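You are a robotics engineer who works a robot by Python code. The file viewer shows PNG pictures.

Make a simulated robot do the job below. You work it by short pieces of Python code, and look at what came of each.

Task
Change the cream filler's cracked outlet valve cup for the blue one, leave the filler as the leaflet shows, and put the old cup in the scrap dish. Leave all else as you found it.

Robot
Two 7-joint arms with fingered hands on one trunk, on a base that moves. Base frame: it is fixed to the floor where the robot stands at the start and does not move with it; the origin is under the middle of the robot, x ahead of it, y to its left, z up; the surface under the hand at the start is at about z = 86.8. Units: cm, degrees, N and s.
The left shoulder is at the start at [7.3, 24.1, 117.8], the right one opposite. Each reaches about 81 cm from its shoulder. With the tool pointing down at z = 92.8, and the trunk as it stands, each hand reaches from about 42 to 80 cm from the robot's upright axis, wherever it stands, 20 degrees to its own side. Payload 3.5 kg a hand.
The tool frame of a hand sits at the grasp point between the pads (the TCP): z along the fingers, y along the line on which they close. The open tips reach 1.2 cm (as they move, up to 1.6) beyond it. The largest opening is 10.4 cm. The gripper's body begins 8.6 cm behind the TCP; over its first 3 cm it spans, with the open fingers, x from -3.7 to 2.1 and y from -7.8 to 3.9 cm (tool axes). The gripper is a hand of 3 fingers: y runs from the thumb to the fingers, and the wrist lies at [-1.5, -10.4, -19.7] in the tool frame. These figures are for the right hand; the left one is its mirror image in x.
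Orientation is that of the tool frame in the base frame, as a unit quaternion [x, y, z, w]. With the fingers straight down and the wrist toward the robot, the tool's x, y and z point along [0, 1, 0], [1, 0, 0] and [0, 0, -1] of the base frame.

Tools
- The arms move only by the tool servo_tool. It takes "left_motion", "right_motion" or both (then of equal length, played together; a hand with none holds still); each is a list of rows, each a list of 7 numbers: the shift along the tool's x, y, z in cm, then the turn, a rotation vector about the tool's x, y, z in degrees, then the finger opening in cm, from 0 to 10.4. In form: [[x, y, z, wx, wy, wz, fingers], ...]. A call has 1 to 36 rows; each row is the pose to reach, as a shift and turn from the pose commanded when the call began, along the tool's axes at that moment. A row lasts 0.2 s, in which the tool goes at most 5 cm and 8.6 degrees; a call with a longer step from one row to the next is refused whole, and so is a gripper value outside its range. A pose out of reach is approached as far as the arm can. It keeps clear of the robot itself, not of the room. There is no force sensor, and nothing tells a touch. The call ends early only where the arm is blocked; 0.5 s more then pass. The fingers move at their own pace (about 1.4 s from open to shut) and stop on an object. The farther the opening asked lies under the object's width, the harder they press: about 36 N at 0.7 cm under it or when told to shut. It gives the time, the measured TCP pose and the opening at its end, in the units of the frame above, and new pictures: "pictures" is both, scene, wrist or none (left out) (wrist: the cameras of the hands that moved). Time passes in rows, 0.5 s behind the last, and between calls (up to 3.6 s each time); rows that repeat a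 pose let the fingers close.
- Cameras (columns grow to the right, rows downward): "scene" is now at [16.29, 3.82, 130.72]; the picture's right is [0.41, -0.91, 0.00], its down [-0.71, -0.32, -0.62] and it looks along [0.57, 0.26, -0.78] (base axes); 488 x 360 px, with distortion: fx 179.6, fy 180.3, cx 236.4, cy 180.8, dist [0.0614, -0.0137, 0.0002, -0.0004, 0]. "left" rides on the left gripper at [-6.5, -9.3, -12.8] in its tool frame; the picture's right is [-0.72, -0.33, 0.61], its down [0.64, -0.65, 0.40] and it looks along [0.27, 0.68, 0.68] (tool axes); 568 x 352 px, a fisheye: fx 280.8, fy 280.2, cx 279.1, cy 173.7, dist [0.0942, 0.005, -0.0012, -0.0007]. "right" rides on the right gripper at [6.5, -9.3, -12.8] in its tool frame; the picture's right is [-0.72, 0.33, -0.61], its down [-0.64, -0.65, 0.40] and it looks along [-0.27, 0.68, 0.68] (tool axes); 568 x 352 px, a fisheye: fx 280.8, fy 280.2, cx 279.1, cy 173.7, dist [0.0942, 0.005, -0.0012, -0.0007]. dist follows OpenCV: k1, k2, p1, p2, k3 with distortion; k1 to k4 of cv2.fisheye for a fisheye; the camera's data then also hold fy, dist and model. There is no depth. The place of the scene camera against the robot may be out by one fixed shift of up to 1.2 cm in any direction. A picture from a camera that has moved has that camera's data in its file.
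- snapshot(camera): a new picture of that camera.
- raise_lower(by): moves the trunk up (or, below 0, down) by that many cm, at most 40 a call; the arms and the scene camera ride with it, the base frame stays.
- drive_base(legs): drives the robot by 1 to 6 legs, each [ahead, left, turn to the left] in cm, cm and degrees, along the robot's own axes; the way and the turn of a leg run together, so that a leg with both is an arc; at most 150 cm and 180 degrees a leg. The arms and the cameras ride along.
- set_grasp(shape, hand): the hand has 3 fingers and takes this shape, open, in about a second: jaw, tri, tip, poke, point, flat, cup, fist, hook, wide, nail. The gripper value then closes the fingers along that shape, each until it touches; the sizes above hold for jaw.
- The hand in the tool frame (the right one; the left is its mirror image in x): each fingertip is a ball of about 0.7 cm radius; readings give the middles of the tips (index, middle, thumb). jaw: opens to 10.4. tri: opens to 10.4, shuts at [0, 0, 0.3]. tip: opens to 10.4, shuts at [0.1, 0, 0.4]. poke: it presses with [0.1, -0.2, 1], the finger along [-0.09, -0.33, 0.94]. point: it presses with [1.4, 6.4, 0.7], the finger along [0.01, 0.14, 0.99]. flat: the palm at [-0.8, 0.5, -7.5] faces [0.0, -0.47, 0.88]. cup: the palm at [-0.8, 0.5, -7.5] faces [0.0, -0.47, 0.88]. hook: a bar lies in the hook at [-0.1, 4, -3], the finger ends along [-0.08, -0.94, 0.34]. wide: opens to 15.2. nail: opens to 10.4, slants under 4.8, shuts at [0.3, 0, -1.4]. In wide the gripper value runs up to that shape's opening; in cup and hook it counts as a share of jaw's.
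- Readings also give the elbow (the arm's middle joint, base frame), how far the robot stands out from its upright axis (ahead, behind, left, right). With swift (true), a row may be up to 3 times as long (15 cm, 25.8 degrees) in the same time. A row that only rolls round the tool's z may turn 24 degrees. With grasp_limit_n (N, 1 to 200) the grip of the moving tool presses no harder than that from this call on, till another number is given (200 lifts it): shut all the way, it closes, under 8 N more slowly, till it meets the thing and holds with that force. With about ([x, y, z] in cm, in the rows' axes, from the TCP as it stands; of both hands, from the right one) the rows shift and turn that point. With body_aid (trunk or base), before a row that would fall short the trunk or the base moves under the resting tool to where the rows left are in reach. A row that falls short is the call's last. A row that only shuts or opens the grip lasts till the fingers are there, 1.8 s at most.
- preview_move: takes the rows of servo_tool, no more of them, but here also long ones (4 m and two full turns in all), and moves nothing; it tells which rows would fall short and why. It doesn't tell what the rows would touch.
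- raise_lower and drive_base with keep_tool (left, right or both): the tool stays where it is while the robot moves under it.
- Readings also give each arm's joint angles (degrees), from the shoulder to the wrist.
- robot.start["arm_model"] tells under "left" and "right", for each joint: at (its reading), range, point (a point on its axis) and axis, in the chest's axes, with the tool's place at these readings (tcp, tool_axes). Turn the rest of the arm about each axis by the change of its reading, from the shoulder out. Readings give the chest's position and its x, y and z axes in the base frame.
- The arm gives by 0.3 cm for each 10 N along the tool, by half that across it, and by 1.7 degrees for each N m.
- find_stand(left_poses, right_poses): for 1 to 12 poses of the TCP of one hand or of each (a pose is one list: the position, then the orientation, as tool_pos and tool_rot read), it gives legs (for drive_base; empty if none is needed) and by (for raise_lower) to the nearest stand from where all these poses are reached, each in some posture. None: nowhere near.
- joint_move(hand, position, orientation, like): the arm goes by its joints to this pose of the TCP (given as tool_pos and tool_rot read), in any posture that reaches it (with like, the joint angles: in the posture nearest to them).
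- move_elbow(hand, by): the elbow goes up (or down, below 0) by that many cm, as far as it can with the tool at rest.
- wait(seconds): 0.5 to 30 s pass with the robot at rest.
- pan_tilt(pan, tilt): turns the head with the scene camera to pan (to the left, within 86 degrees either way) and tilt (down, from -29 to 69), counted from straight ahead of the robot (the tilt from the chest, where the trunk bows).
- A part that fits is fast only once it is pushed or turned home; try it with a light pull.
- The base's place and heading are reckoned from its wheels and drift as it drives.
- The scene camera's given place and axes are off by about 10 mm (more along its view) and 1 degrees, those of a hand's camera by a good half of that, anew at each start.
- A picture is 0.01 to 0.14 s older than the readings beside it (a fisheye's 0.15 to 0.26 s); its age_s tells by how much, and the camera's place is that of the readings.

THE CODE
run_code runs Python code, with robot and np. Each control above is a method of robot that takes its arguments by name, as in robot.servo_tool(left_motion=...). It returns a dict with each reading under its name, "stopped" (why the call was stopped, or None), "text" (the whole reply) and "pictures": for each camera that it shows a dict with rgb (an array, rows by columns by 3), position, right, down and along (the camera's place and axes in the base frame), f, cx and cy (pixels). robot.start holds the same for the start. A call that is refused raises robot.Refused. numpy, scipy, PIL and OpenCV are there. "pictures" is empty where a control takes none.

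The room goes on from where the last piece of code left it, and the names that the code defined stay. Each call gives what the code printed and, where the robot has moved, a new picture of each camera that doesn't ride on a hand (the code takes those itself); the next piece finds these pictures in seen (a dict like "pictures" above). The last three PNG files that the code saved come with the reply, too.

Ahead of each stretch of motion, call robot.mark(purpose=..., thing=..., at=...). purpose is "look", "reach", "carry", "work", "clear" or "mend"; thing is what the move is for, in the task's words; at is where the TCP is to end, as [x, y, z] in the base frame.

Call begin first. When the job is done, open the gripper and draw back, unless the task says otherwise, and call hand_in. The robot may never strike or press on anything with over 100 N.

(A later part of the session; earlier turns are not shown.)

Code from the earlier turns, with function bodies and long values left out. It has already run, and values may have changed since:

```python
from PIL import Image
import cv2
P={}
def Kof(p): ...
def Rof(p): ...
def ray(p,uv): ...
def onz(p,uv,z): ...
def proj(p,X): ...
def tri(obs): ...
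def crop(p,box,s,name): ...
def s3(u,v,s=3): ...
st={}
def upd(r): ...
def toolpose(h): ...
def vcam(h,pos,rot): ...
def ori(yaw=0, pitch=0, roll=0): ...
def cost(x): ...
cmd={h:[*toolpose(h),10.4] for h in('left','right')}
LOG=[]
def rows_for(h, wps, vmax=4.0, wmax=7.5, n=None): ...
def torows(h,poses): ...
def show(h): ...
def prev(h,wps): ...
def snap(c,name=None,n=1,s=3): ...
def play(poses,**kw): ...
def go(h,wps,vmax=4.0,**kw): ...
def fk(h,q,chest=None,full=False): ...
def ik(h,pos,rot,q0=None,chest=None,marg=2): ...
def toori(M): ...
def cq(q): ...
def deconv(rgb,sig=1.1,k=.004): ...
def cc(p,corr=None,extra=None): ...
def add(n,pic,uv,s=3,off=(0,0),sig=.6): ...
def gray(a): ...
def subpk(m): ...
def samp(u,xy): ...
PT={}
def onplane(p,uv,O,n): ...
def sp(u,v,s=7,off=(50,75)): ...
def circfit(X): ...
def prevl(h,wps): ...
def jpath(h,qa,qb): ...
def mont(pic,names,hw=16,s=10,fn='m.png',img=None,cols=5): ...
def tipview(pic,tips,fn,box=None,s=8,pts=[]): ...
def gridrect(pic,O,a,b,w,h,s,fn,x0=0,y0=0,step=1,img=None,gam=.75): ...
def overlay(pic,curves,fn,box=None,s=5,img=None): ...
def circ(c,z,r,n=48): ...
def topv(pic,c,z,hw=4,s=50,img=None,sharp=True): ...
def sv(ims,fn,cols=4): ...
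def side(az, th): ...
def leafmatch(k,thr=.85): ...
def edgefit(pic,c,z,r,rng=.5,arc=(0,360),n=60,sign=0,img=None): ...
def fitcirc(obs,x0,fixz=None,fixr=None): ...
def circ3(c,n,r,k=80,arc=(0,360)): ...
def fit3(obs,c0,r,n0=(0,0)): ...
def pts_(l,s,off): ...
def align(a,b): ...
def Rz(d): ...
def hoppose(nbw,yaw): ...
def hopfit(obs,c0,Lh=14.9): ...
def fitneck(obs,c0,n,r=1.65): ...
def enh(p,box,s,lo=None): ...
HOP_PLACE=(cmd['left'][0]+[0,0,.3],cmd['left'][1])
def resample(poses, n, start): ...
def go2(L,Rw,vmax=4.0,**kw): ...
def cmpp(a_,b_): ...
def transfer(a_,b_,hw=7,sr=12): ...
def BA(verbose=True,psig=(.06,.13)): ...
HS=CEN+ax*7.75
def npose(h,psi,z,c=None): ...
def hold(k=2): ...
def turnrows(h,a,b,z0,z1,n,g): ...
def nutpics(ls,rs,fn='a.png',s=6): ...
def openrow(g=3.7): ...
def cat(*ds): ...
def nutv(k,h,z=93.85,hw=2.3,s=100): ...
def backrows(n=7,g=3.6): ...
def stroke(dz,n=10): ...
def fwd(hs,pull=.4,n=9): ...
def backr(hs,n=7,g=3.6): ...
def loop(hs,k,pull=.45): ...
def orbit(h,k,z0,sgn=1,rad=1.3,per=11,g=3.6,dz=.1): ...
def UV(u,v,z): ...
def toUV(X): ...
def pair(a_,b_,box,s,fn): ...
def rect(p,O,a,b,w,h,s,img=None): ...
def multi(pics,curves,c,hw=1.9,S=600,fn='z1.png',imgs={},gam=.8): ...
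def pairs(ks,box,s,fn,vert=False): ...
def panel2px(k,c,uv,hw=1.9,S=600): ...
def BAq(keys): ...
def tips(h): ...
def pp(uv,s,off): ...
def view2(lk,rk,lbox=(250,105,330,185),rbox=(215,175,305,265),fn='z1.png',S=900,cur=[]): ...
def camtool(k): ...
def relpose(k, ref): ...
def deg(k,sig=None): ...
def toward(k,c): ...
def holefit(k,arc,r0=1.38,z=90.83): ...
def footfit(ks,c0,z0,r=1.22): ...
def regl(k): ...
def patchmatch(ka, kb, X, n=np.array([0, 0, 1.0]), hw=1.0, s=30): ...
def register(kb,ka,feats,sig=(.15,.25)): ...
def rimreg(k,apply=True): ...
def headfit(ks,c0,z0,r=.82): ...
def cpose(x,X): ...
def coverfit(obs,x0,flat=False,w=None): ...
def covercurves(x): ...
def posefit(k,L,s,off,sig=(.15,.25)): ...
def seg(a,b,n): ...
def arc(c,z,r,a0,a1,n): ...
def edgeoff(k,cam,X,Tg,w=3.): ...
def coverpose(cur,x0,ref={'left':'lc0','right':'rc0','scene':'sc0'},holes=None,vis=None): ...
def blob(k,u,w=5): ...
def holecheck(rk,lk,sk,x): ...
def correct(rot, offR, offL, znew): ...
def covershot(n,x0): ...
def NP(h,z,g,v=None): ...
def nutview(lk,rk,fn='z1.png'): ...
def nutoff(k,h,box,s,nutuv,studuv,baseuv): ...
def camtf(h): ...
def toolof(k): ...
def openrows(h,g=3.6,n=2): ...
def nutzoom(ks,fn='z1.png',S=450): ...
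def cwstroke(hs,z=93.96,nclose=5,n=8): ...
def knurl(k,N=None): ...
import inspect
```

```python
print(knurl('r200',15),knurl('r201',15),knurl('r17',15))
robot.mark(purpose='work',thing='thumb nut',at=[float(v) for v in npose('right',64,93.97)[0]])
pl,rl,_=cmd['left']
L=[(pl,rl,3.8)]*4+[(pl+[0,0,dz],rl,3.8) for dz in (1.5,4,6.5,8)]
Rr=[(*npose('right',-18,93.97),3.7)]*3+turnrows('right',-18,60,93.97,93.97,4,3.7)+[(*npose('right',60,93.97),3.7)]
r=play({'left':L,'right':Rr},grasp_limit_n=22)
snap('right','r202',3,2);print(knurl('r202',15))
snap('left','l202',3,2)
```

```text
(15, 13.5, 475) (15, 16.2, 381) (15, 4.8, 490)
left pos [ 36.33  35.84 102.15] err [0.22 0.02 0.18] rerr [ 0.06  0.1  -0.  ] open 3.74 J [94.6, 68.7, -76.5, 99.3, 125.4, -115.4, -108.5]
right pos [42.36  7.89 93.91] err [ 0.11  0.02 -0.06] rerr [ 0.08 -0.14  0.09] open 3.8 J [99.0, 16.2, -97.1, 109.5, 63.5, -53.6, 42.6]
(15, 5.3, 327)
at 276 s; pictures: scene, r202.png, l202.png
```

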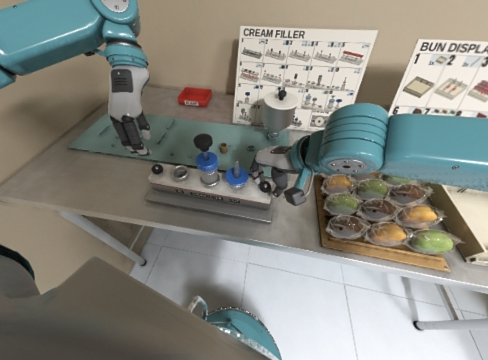

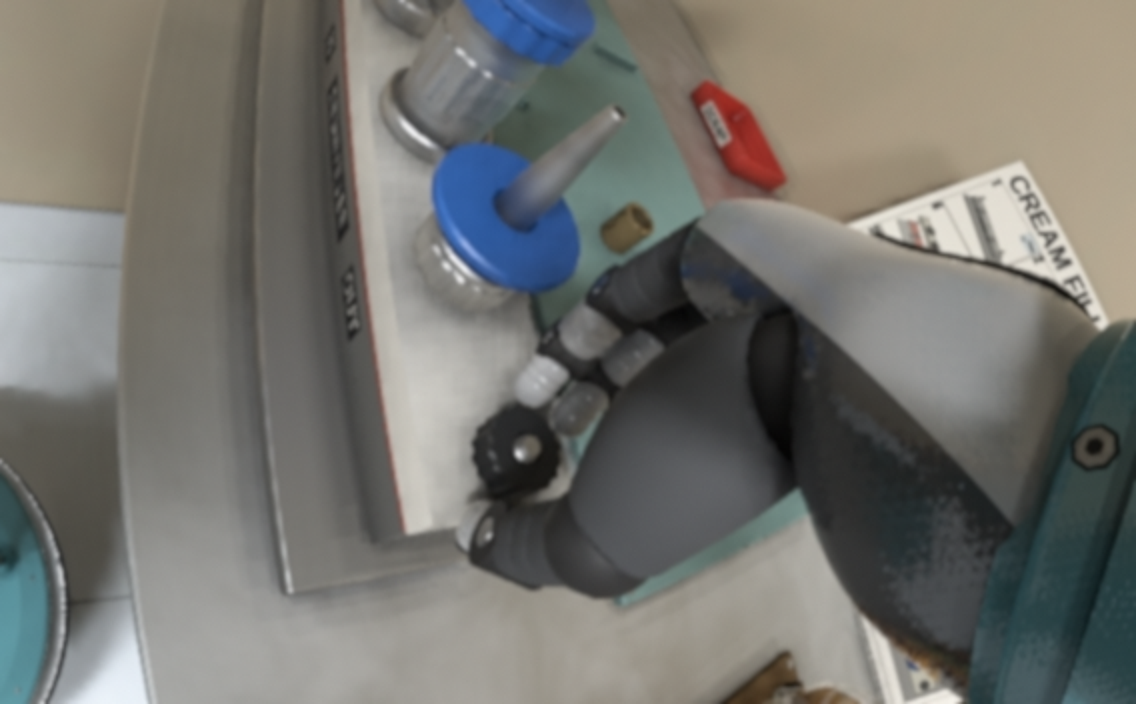

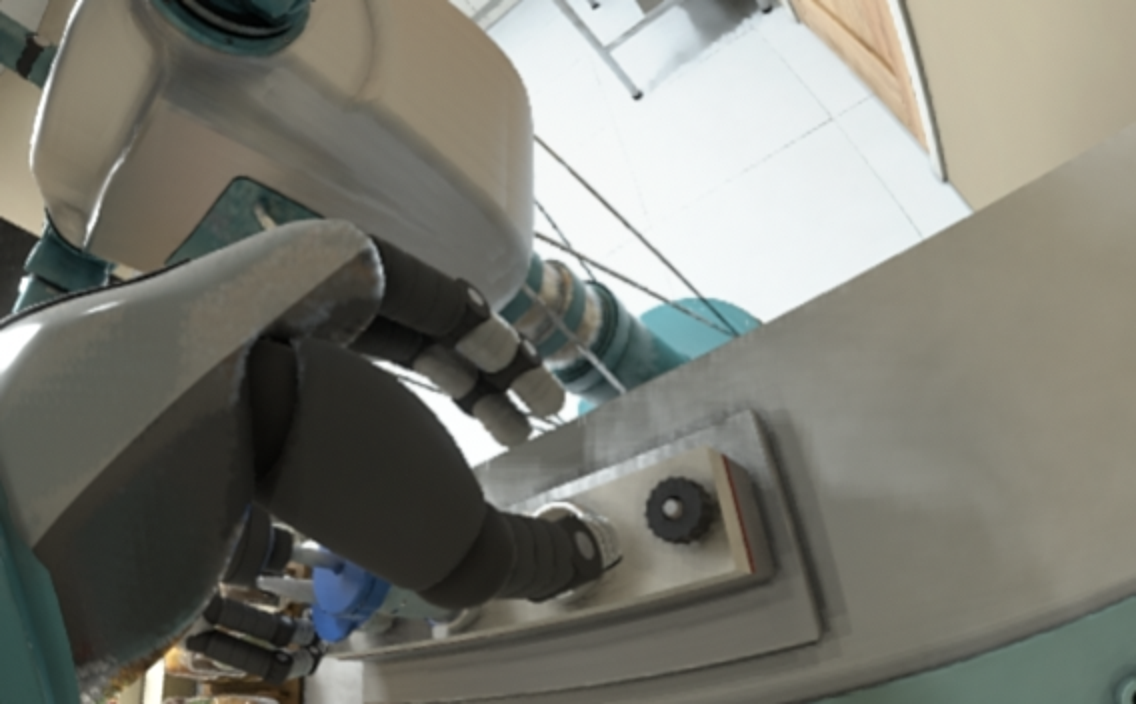

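```python
robot.mark(purpose='work',thing='thumb nut',at=[float(v) for v in npose('right',24,93.97)[0]])
r=play({'right':[(*npose('right',60,93.97),0.)]*5+turnrows('right',60,48,93.97,93.97,1,0.)+[(*npose('right',48,93.97),0.)]},grasp_limit_n=22)
print(st['right_fingertips'],st['right_opening'])
snap('right','r203',3,0);print(knurl('r203',15))
if abs(st['right_fingertips'][2][0])<.5:
    r=play({'right':turnrows('right',48,36,93.97,93.97,1,0.)+[(*npose('right',36,93.97),0.)]},grasp_limit_n=22)
    print(st['right_fingertips'],st['right_opening'])
    snap('right','r204',3,0);print(knurl('r204',15))
nutzoom([['r202','r203','r204' if 'r204' in P else 'r203']])
```

```text
right pos [42.18  7.98 94.07] err [-0.06  0.07  0.1 ] rerr [0.19 0.17 0.16] open 2.07 J [98.1, 14.2, -96.4, 112.0, 55.6, -61.9, 59.3]
[[0.7, 1.75, 0.43], [-1.13, 1.82, 0.45], [-0.23, -1.66, 0.14]] 2.07
(15, 10.2, 289)
right pos [42.16  8.05 93.94] err [-0.09  0.09 -0.03] rerr [0.41 0.05 0.25] open 2.05 J [98.4, 11.1, -96.6, 112.9, 51.5, -70.5, 73.9]
[[0.7, 1.75, 0.43], [-1.13, 1.82, 0.45], [-0.37, -1.6, 0.24]] 2.05
(15, 6.3, 358)
at 280 s; pictures: scene, z1.png
```

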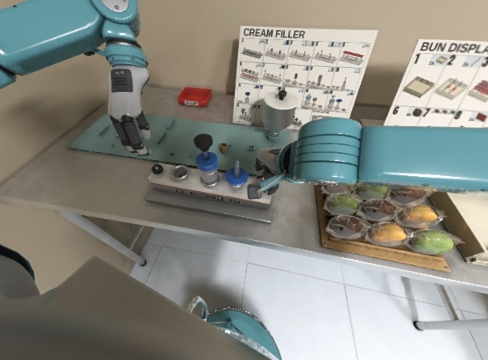

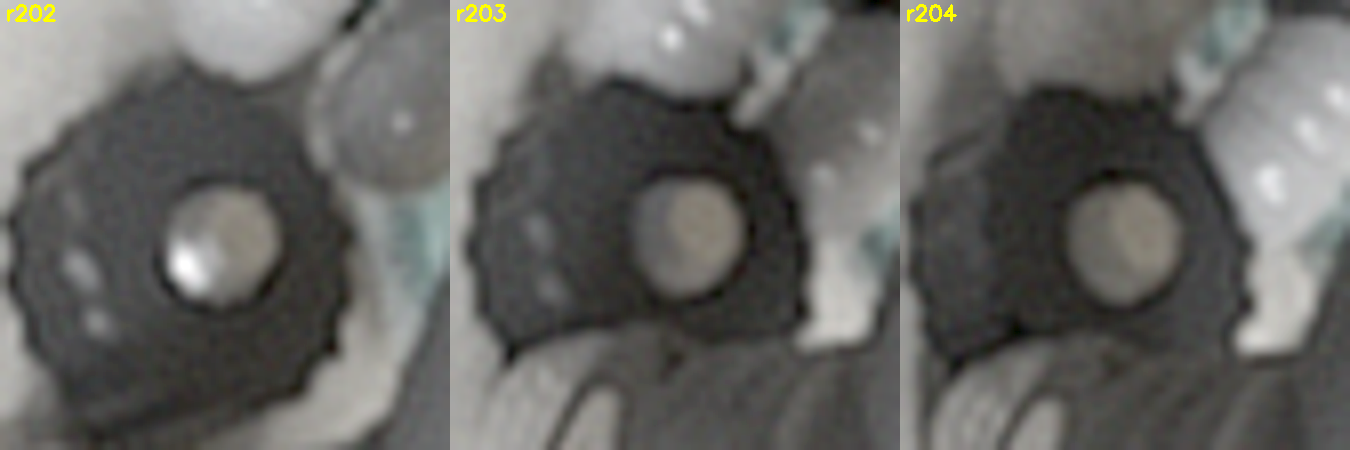

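```python
r=play({'right':turnrows('right',36,22,93.97,93.97,1,0.)+[(*npose('right',22,93.97),0.)]},grasp_limit_n=26)
print(st['right_fingertips'],st['right_opening'])
snap('right','r205',3,0);print(knurl('r205',15))
nutzoom([['r203','r204','r205']])
```

```text
right pos [42.21  8.07 93.95] err [-0.05  0.06 -0.02] rerr [0.32 0.06 0.59] open 1.99 J [97.5, 7.1, -95.8, 112.2, 49.3, -81.3, 87.5]
[[0.7, 1.83, 0.31], [-1.13, 1.86, 0.35], [-0.38, -1.64, 0.27]] 1.99
(15, 19.4, 204)
at 281 s; pictures: scene, z1.png
```

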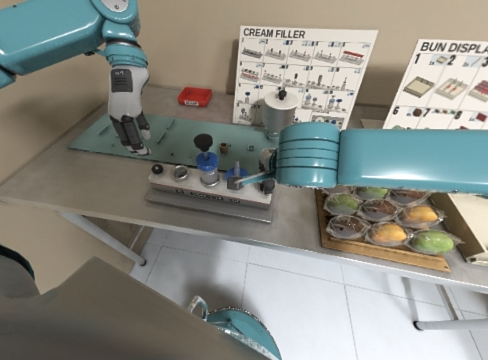

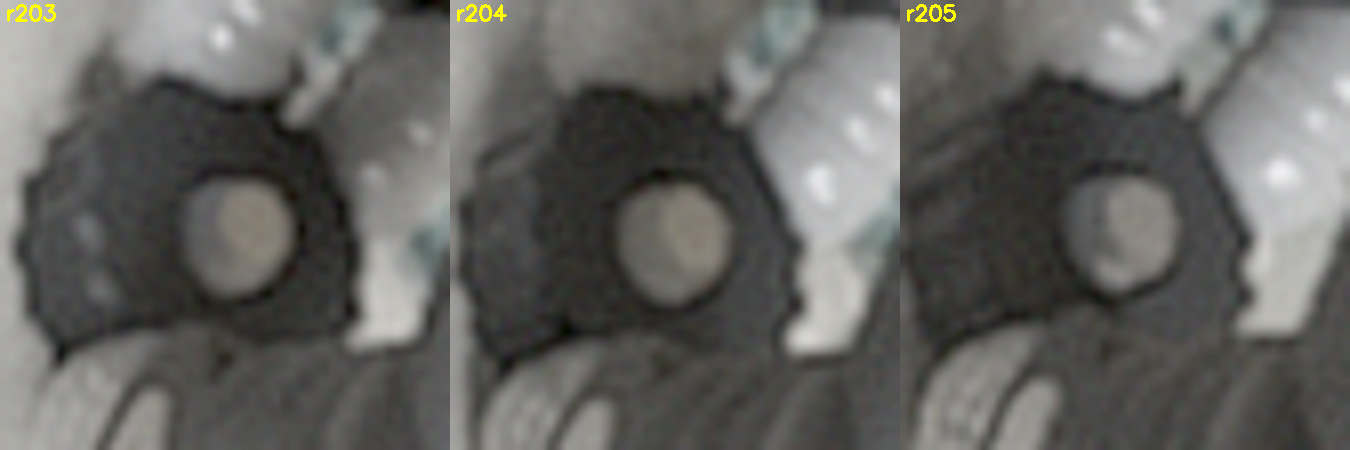

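```python
a=22
for i,b in enumerate((8,-5,-18)):
    r=play({'right':turnrows('right',a,b,93.97,93.97,1,0.)+[(*npose('right',b,93.97),0.)]},grasp_limit_n=26);a=b
    print(st['right_fingertips'],st['right_opening'])
    k='r%d'%(206+i);snap('right',k,3,0);print(knurl(k,15))
    if abs(st['right_fingertips'][2][0])>.6: break
nutzoom([['r205']+['r%d'%(206+j) for j in range(i+1)]])
```

```text
right pos [42.21  8.27 94.05] err [-0.08  0.22  0.08] rerr [ 0.33 -0.14  0.67] open 1.98 J [97.0, 2.2, -95.5, 109.4, 49.8, -91.3, 100.1]
[[0.65, 1.8, 0.37], [-1.13, 1.86, 0.35], [-0.24, -1.57, 0.23]] 1.98
(15, 8.4, 100)
right pos [42.25  7.89 93.99] err [-0.07 -0.2   0.02] rerr [0.01 0.16 0.22] open 1.92 J [96.5, -2.3, -95.1, 105.0, 52.3, -99.7, 110.6]
[[0.75, 1.92, 0.41], [-1.13, 1.5, 0.37], [-0.24, -1.57, 0.23]] 1.92
(15, 15.3, 178)
right pos [42.28  7.95 94.05] err [-0.08 -0.16  0.08] rerr [-0.09 -0.07  0.59] open 1.92 J [94.8, -6.5, -93.7, 99.7, 54.0, -107.4, 119.6]
[[0.81, 1.87, 0.38], [-1.11, 1.58, 0.29], [-0.42, -1.46, 0.19]] 1.92
(15, 22.9, 354)
at 283 s; pictures: scene, z1.png
```

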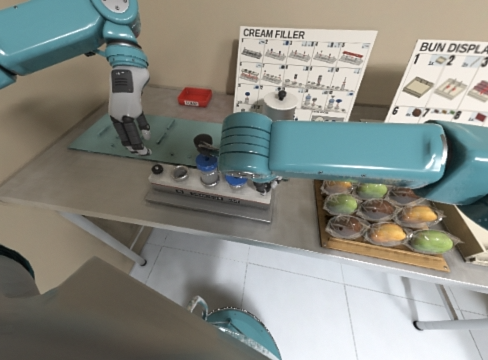

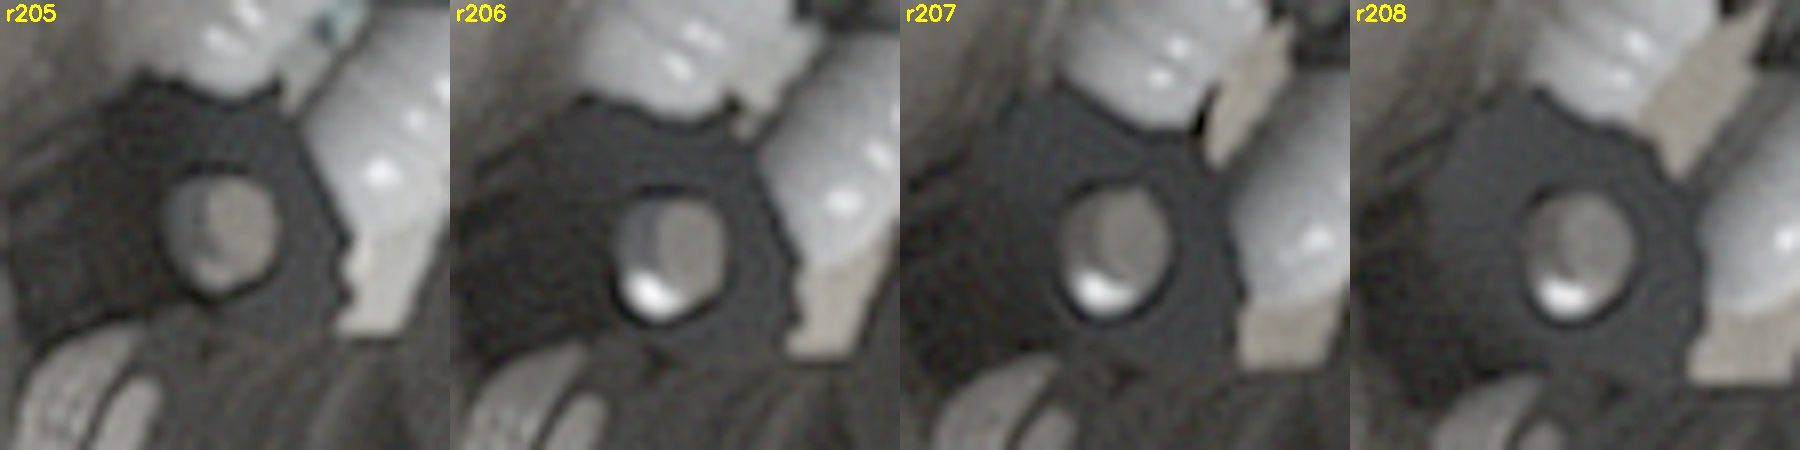

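```python
snap('right','r209',12,0)
def unwrap(k,rs=np.linspace(.3,1.9,130),z=93.88):
    h='left' if k[0]=='l' else 'right';c=PT['stud'+h[0].upper()][:2]
    p=cc(k);a0=toward(k,c)
    try:
        e=edgefit(k,c,PT['stud'+h[0].upper()][2],.4,.2,img=deg(k),sign=-1);x,_=fitcirc([(k,e)],[*c,PT['stud'+h[0].upper()][2],.4],fixz=PT['stud'+h[0].upper()][2],fixr=.4);c=x[:2]
    except Exception as ex: print(ex)
    A=np.radians(np.arange(-180,180,.2));g=deg(k).astype(np.float32).mean(2)
    pts=np.stack([c[0]+rs[:,None]*np.cos(A),c[1]+rs[:,None]*np.sin(A),np.full((len(rs),len(A)),z)],-1).reshape(-1,3)
    u=proj(p,pts).astype(np.float32).reshape(len(rs),len(A),2)
    v=cv2.remap(g,u[...,0],u[...,1],cv2.INTER_CUBIC);v=np.clip((v-10)/110,0,1)**.8*255
    v=np.ascontiguousarray(np.repeat(v.astype(np.uint8)[...,None],3,2))
    for a in range(-180,180,24): cv2.line(v,((a+180)*5,0),((a+180)*5,14),(255,0,0),1)
    cv2.putText(v,k+' %d'%a0,(5,30),0,.7,(255,255,0),2);return v
Image.fromarray(np.vstack([unwrap(k) for k in ['r17','r200','r201','r202','r203','r204','r205','r206','r207','r208','r209']])).save('z1.png')
```

```text
at 283 s; pictures: z1.png
```

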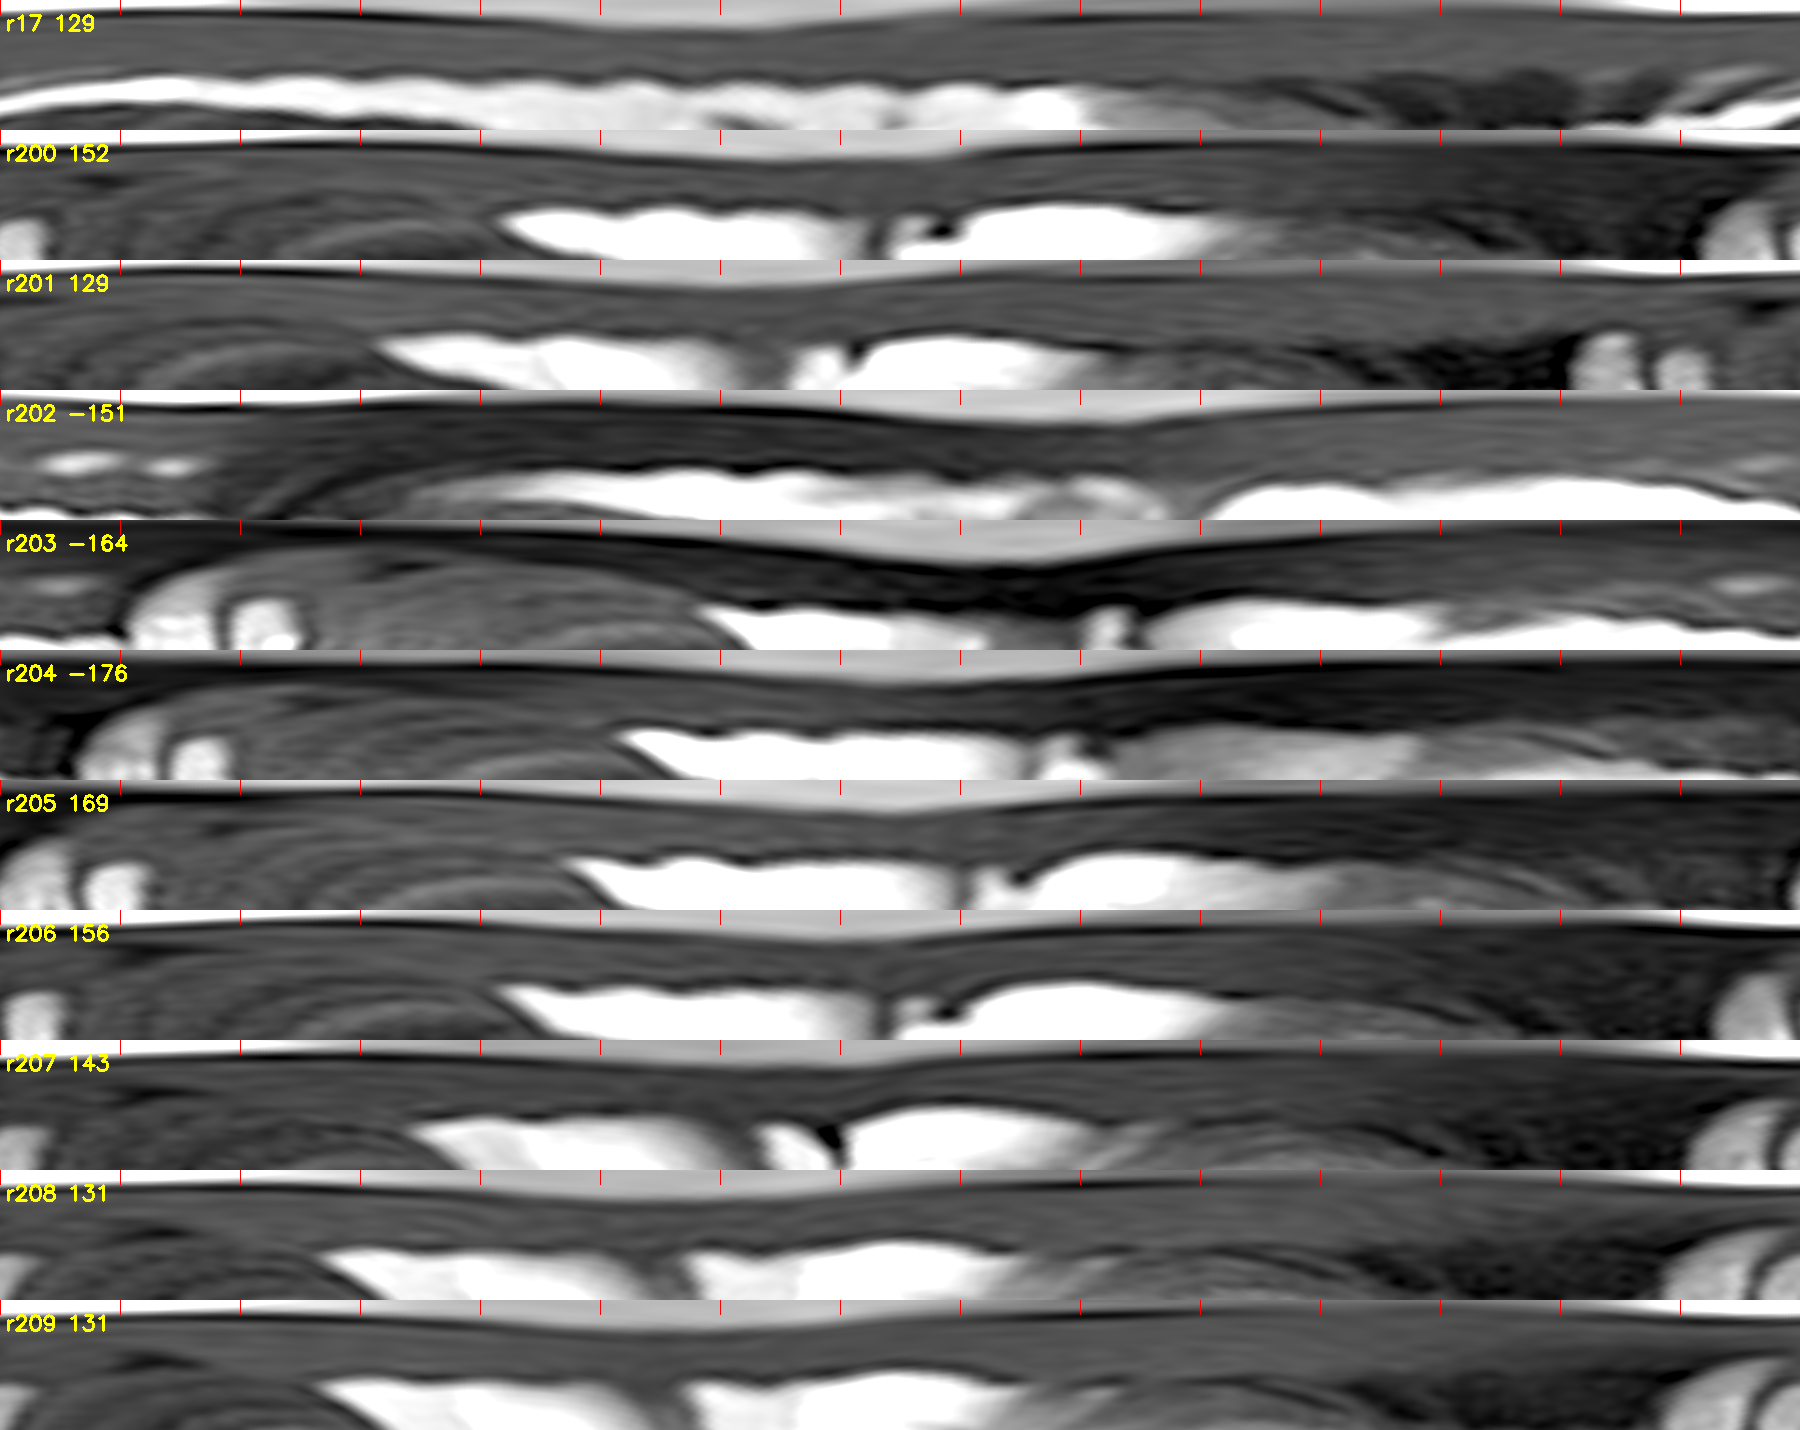

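```python
robot.mark(purpose='work',thing='thumb nut',at=[float(v) for v in npose('right',-18,93.97)[0]])
Rr=[(*npose('right',-18,93.97),3.7)]*3+turnrows('right',-18,62,93.97,93.97,4,3.7)+[(*npose('right',62,93.97),0.)]*5+turnrows('right',62,42,93.97,93.97,2,0.)+[(*npose('right',42,93.97),0.)]
r=play({'right':Rr},grasp_limit_n=24)
print(st['right_fingertips'],st['right_opening']);snap('right','r210',6,0);ks=['r209','r210']
a=42
for i,b in enumerate((27,12)):
    if abs(st['right_fingertips'][2][0])>.55: break
    r=play({'right':turnrows('right',a,b,93.97,93.97,1,0.)+[(*npose('right',b,93.97),0.)]},grasp_limit_n=24);a=b
    print(st['right_fingertips'],st['right_opening'])
    k='r%d'%(211+i);snap('right',k,6,0);ks.append(k)
Image.fromarray(np.vstack([unwrap(k) for k in ks])).save('z2.png');nutzoom([ks[1:]])
```

```text
right pos [42.03  8.05 94.07] err [-0.21  0.12  0.1 ] rerr [ 0.27 -0.24  0.46] open 2.05 J [98.8, 12.8, -97.0, 112.9, 53.1, -65.8, 67.3]
[[0.69, 1.81, 0.34], [-1.1, 1.9, 0.43], [-0.5, -1.48, 0.18]] 2.05
right pos [42.07  8.23 94.03] err [-0.18  0.24  0.06] rerr [0.22 0.14 0.74] open 2.01 J [98.7, 8.3, -96.7, 112.8, 50.2, -77.0, 83.4]
[[0.75, 1.63, 0.32], [-1.01, 2.0, 0.35], [-0.74, -1.35, 0.18]] 2.01
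at 289 s; pictures: scene, z2.png, z1.png
```

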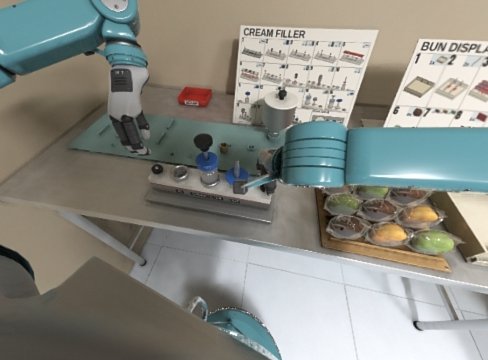

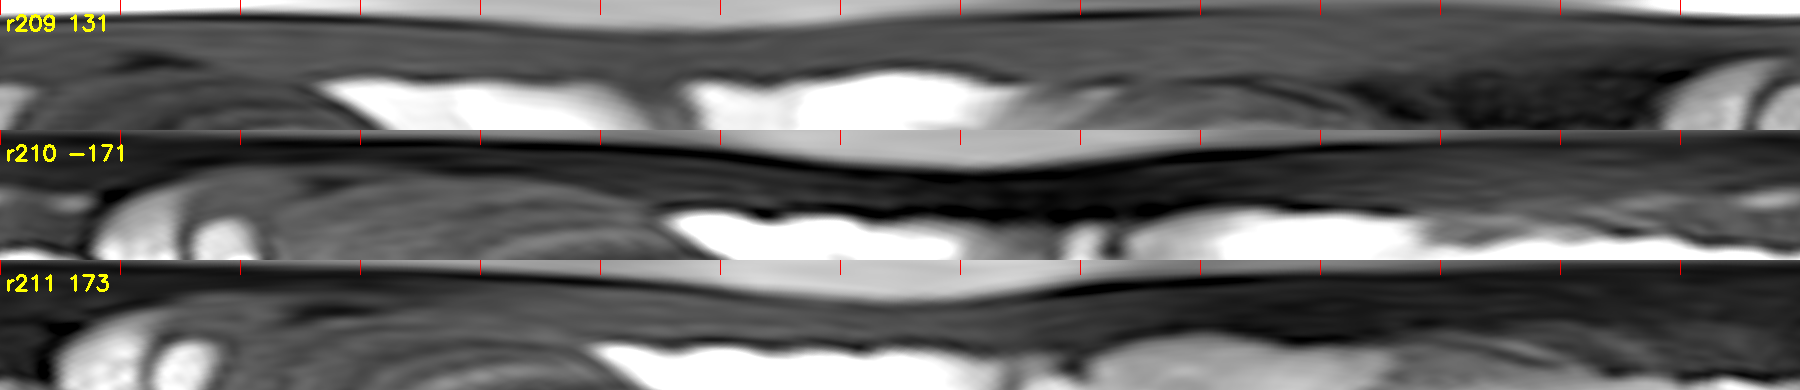

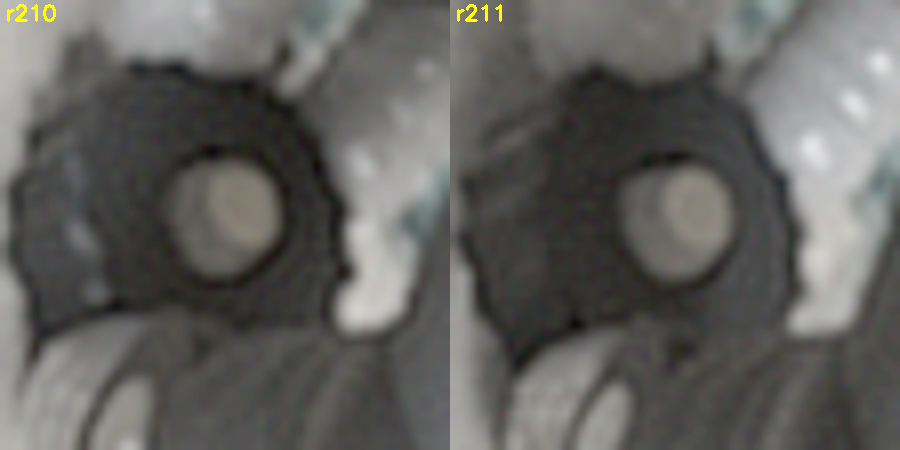

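```python
def sideang(r):
    z=r.apply([0,0,1]);y=r.apply([0,1,0]);return round(np.degrees(np.arctan2(z[1],z[0])),1),round(np.degrees(np.arccos(-z[2])),1),round(np.degrees(np.arcsin(y[2])),1)
for k in P:
    if k[0]=='l' and k[1:].isdigit() and int(k[1:])<=17: print(k,P[k]['tool'][0],sideang(P[k]['tool'][1]))
print(HOP_PLACE[0],sideang(HOP_PLACE[1]),HS)
print({k:np.round(v,2) for k,v in PT.items()})
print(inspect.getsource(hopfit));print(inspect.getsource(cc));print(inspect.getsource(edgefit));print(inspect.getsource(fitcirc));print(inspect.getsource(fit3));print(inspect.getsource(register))
print(len(LOG))
for t in LOG[:14]: print(t[:700].replace('\n',' '),'\n')
```

```text
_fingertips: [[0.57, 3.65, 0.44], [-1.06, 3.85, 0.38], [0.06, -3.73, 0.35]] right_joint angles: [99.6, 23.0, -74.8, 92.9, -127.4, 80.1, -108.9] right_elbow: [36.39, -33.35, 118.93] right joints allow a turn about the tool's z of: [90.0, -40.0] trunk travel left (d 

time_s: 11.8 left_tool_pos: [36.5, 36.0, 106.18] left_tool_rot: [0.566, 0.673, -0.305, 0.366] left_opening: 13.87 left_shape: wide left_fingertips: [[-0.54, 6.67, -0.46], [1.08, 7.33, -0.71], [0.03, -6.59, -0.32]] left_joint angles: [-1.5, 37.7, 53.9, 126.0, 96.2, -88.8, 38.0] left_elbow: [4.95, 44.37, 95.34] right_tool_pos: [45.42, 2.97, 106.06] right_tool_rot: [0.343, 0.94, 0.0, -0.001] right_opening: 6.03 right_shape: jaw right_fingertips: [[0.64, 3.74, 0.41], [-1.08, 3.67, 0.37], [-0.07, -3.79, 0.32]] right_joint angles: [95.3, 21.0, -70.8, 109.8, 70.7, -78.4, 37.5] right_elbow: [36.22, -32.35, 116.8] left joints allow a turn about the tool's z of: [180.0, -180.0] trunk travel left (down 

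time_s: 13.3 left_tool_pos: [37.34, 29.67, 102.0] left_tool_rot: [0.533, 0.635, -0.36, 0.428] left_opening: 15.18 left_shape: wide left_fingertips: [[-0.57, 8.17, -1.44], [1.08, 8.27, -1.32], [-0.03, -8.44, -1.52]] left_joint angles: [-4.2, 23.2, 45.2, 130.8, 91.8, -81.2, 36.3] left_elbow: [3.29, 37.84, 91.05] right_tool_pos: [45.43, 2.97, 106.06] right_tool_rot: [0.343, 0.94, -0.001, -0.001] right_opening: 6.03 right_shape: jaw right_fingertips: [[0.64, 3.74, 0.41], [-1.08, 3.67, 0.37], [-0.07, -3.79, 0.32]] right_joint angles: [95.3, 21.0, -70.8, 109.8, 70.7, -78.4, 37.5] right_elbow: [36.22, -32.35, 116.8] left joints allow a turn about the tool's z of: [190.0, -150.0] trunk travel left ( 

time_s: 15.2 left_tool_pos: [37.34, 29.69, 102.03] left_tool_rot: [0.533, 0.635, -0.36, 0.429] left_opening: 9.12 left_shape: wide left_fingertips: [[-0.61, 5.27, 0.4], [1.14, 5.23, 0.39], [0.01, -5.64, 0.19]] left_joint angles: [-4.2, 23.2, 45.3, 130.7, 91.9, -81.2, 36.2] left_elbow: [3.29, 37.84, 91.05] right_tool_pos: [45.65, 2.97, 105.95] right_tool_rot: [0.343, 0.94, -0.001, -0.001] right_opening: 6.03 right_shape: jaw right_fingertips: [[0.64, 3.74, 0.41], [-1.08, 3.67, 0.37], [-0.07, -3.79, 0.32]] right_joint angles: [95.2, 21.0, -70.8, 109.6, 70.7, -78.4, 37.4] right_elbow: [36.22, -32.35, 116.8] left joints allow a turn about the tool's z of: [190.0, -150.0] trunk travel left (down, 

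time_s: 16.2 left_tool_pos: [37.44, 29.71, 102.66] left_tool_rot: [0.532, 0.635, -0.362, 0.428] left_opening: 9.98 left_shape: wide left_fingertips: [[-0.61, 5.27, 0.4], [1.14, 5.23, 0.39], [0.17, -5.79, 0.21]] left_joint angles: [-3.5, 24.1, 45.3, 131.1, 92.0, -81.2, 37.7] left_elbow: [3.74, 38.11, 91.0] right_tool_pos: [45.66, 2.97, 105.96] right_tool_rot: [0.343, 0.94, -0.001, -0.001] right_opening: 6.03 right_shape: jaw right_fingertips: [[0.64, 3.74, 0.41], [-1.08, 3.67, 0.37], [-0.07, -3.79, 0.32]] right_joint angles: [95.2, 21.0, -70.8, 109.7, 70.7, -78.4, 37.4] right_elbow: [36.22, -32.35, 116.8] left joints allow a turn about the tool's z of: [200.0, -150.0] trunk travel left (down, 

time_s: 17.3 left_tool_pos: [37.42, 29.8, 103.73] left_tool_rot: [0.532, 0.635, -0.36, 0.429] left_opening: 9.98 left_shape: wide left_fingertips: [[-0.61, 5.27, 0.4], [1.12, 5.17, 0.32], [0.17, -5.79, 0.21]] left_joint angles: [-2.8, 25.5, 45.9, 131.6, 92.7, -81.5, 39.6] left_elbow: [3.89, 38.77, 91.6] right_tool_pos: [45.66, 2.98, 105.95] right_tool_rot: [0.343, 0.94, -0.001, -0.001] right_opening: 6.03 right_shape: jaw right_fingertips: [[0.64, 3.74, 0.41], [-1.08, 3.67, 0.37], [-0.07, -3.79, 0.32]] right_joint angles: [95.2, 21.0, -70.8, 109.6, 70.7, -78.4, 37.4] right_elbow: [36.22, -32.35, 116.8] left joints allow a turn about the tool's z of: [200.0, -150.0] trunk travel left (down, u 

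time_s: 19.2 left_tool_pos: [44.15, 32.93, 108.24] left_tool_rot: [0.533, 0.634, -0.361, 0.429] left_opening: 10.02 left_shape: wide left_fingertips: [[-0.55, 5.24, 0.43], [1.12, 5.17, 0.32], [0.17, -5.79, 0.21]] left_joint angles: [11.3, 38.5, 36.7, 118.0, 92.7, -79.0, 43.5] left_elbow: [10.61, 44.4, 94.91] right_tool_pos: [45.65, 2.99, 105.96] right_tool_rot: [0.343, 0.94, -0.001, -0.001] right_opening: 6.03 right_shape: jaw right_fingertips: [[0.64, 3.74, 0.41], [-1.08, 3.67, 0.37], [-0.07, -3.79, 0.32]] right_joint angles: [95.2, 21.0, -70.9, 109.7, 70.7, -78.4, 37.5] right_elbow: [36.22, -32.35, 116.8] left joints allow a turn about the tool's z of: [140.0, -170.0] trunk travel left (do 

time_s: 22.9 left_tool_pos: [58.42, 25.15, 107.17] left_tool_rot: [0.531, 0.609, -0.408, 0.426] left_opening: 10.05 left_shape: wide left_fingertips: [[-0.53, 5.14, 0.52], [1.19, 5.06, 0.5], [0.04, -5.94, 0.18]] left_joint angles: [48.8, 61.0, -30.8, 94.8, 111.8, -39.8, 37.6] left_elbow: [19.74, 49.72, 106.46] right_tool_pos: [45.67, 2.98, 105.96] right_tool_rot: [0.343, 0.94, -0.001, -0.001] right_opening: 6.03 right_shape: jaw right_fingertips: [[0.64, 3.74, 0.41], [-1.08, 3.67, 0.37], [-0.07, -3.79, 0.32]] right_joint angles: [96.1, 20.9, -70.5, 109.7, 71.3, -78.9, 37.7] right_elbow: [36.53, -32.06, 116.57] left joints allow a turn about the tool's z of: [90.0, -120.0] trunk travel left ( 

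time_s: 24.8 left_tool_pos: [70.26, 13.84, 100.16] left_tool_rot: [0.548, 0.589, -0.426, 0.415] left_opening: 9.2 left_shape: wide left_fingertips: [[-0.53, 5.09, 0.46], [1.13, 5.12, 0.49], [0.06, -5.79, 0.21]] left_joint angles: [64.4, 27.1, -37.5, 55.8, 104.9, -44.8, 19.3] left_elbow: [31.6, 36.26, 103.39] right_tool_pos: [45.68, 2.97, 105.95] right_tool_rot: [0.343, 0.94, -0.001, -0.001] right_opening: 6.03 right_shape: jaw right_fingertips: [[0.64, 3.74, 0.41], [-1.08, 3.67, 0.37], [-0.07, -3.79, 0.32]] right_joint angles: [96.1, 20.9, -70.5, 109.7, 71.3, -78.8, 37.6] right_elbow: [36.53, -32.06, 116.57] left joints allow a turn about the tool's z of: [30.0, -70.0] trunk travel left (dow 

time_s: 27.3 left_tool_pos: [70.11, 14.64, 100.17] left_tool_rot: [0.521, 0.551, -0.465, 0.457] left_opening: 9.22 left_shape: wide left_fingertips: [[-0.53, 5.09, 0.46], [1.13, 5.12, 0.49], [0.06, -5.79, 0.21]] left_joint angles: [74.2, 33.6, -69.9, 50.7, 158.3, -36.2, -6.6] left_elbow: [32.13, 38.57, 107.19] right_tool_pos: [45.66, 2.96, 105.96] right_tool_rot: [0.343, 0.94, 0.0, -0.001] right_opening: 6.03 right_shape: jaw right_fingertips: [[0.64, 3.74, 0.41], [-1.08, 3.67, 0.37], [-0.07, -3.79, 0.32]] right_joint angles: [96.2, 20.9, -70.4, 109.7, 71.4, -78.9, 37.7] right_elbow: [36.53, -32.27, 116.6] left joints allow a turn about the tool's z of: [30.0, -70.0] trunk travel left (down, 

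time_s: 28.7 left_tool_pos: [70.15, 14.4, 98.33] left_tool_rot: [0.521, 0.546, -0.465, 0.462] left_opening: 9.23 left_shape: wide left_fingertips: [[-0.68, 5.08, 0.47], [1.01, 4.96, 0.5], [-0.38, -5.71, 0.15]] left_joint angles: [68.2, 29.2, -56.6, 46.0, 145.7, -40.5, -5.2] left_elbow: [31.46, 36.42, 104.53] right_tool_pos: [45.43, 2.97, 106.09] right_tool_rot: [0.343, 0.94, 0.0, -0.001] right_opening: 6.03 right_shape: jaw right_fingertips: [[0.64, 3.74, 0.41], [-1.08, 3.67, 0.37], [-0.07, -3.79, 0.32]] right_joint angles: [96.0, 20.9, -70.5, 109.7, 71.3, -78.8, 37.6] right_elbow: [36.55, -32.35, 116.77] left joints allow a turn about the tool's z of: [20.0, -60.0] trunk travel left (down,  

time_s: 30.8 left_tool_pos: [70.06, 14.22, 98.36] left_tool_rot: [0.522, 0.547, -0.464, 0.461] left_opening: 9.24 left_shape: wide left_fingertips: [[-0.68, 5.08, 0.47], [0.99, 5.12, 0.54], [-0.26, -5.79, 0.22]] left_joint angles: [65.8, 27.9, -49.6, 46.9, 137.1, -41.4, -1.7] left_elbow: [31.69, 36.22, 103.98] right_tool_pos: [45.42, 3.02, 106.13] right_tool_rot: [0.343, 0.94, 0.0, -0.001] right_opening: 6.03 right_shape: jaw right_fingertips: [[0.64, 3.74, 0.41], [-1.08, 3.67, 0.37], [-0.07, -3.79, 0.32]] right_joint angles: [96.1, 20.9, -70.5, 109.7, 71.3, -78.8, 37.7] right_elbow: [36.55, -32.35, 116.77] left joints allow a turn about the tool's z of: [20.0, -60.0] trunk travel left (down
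at 289 s; pictures: none, as the robot has not moved
```

```python
for k in P:
    if k[0]=='l' and k[1:].isdigit() and int(k[1:])<=17: print(k,P[k]['tool'][0],sideang(P[k]['tool'][1]))
print(HOP_PLACE[0],sideang(HOP_PLACE[1]),HS)
print({k:np.round(v,2).tolist() for k,v in PT.items()})
```

```text
l0 [ 33.83  40.5  103.07] (np.float64(-135.0), np.float64(0.1), np.float64(-0.1))
l1 [ 36.5   36.   106.18] (np.float64(-79.9), np.float64(56.9), np.float64(0.2))
l2 [ 37.34  29.67 102.  ] (np.float64(-80.1), np.float64(68.0), np.float64(-0.1))
l3 [ 37.34  29.69 102.03] (np.float64(-80.0), np.float64(68.1), np.float64(0.0))
l4 [ 37.44  29.71 102.66] (np.float64(-80.2), np.float64(68.2), np.float64(-0.2))
l5 [ 37.42  29.8  103.73] (np.float64(-80.0), np.float64(68.1), np.float64(-0.0))
l6 [ 44.07  33.04 108.21] (np.float64(-80.0), np.float64(68.1), np.float64(-0.0))
l7 [ 70.26  13.84 100.16] (np.float64(-88.7), np.float64(72.9), np.float64(-2.7))
l8 [ 70.11  14.64 100.17] (np.float64(-88.9), np.float64(81.4), np.float64(-2.1))
l9 [70.15 14.4  98.33] (np.float64(-88.8), np.float64(82.0), np.float64(-1.5))
l10 [70.06 14.22 98.36] (np.float64(-88.8), np.float64(81.7), np.float64(-1.5))
l11 [70.03 14.56 99.12] (np.float64(-89.1), np.float64(84.7), np.float64(-2.5))
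l12 [69.93 14.13 97.88] (np.float64(-89.0), np.float64(84.8), np.float64(-2.5))
l13 [70.01 14.2  96.76] (np.float64(-89.0), np.float64(85.0), np.float64(-2.3))
l14 [69.81 22.38 99.09] (np.float64(-89.0), np.float64(84.8), np.float64(-2.5))
l15 [ 40.25  38.36 101.02] (np.float64(28.9), np.float64(0.5), np.float64(0.0))
l16 [ 40.23  38.4  100.96] (np.float64(15.0), np.float64(0.2), np.float64(0.1))
l17 [36.04 35.8  93.77] (np.float64(-80.0), np.float64(0.2), np.float64(0.0))
[69.92 14.13 96.78] (np.float64(-88.9), np.float64(85.0), np.float64(-2.4)) [37.58 29.35 94.02]
{'lf0': [82.12, 28.82, 100.9], 'lf1': [83.91, 20.81, 100.66], 'lf2': [86.1, 13.03, 101.14], 'lf3': [87.91, 5.2, 101.01], 'lf4': [89.85, -2.65, 101.03], 'lf5': [78.97, 27.83, 95.3], 'lf6': [81.01, 20.07, 95.52], 'lf7': [82.54, 13.05, 95.24], 'lf8': [84.48, 6.1, 95.7], 'lf9': [75.75, 28.08, 90.01], 'lf10': [77.7, 19.25, 89.58], 'lf11': [80.06, 10.3, 90.06], 'lf12': [82.27, 0.26, 89.64], 'lf13': [83.3, -4.09, 89.68], 'lf14': [83.04, 17.06, 97.69], 'lf15': [88.14, 10.08, 103.35], 'lf16': [90.09, 2.18, 103.39], 'lf17': [78.03, 23.9, 92.01], 'lf18': [90.98, 5.95, 106.34], 'lf19': [93.24, -1.71, 106.98], 'lf20': [89.07, 13.63, 106.3], 'lf21': [81.09, 25.04, 97.68], 'matstudFR': [75.5, 9.56, 86.75], 'matstudNR': [53.59, 4.23, 86.75], 'bigring': [69.61, 13.6, 88.69], 'smallring': [61.1, 18.66, 87.34], 'cuptop': [56.2, 11.01, 89.68], 'pegR': [56.35, 8.72, 87.82], 'pinR': [59.48, 26.05, 87.22], 'studR': [42.49, 7.95, 94.14], 'plNR': [39.99, 5.49, 92.61], 'plFR': [45.6, 7.04, 92.6], 'baseNR': [37.36, 4.03, 87.46], 'baseNL': [29.72, 37.06, 87.48], 'matNR': [53.02, 3.44, 86.72], 'matFR': [76.34, 8.99, 86.73], 'lidknob': [37.64, 29.62, 108.99], 'pegL': [47.33, 41.65, 87.23], 'pinL': [48.67, 35.73, 87.45], 'dishFR': [77.0,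 46.59, 87.72], 'dishBR': [87.34, 48.88, 89.39], 'noztip': [40.89, 15.0, 101.02], 'baseFR': [49.17, 6.75, 86.62], 'leafTL': [87.52, 34.85, 112.4], 'leafBLc': [72.85, 31.18, 86.48], 'leafBRc': [82.72, -9.39, 86.59], 'sockL': [44.87, 52.43, 87.91], 'studL': [36.1, 35.67, 94.13], 'peg3': [50.3, 29.4, 87.8], 'plFL': [38.55, 37.97, 92.51], 'plNLb': [33.02, 36.68, 90.65], 'leafTR': [97.33, -5.83, 112.56], 'plNRb': [40.12, 5.81, 90.66], 'plNLt': [33.0, 36.69, 92.47], 'plFLb': [38.6, 37.97, 90.64], 'gNL': [33.03, 36.65, 90.71], 'gFL': [38.51, 37.9, 90.74], 'gmid': [39.31, 21.84, 90.85], 'stem': [40.8, 14.97, 92.28], 'inpop': [37.51, 29.65, 92.05], 'gNR': [40.15, 5.8, 90.7], 'gFR': [45.45, 7.03, 90.97], 'ocup': [40.87, 14.95, 91.23]}
at 289 s; pictures: none, as the robot has not moved
```

```python
def grid(rows,fn,s=1.15,W=568,H=352):
    Image.fromarray(np.vstack([np.hstack([cv2.resize(P[k]['rgb'],(int(W*s),int(H*s)),interpolation=cv2.INTER_CUBIC) for k in r]) for r in rows])).save(fn)
grid([['l3','l5','l6'],['l12','l13','l14'],['r5','r6','s5']],'z1.png')
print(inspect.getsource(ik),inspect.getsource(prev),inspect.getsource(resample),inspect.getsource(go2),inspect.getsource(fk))
```

```text
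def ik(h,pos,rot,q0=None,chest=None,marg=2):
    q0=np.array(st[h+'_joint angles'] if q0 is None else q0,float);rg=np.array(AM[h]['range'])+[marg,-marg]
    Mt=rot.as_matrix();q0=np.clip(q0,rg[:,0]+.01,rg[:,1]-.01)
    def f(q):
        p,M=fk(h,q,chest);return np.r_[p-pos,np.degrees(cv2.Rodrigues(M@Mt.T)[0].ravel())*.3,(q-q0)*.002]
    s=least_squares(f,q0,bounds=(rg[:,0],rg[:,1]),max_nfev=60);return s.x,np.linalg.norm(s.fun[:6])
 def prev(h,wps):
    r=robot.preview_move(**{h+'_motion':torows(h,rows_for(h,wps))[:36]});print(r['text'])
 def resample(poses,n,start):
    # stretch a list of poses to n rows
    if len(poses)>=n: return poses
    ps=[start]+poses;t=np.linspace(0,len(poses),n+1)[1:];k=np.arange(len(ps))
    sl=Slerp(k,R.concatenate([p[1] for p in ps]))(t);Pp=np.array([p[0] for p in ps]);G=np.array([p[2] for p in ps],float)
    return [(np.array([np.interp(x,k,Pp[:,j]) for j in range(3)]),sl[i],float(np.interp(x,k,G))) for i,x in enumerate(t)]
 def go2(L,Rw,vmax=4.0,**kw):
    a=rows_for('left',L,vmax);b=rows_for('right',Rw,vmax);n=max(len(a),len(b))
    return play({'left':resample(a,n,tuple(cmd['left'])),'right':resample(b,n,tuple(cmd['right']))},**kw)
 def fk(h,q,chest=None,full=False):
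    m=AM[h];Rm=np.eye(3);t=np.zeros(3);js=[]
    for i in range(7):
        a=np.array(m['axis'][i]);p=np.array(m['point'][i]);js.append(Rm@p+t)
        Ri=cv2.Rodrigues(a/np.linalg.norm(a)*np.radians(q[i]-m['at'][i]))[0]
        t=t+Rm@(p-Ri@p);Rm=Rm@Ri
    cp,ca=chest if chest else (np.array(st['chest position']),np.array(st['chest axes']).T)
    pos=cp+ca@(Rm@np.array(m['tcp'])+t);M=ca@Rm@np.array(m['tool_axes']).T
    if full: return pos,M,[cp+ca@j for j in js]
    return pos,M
at 289 s; pictures: z1.png
```

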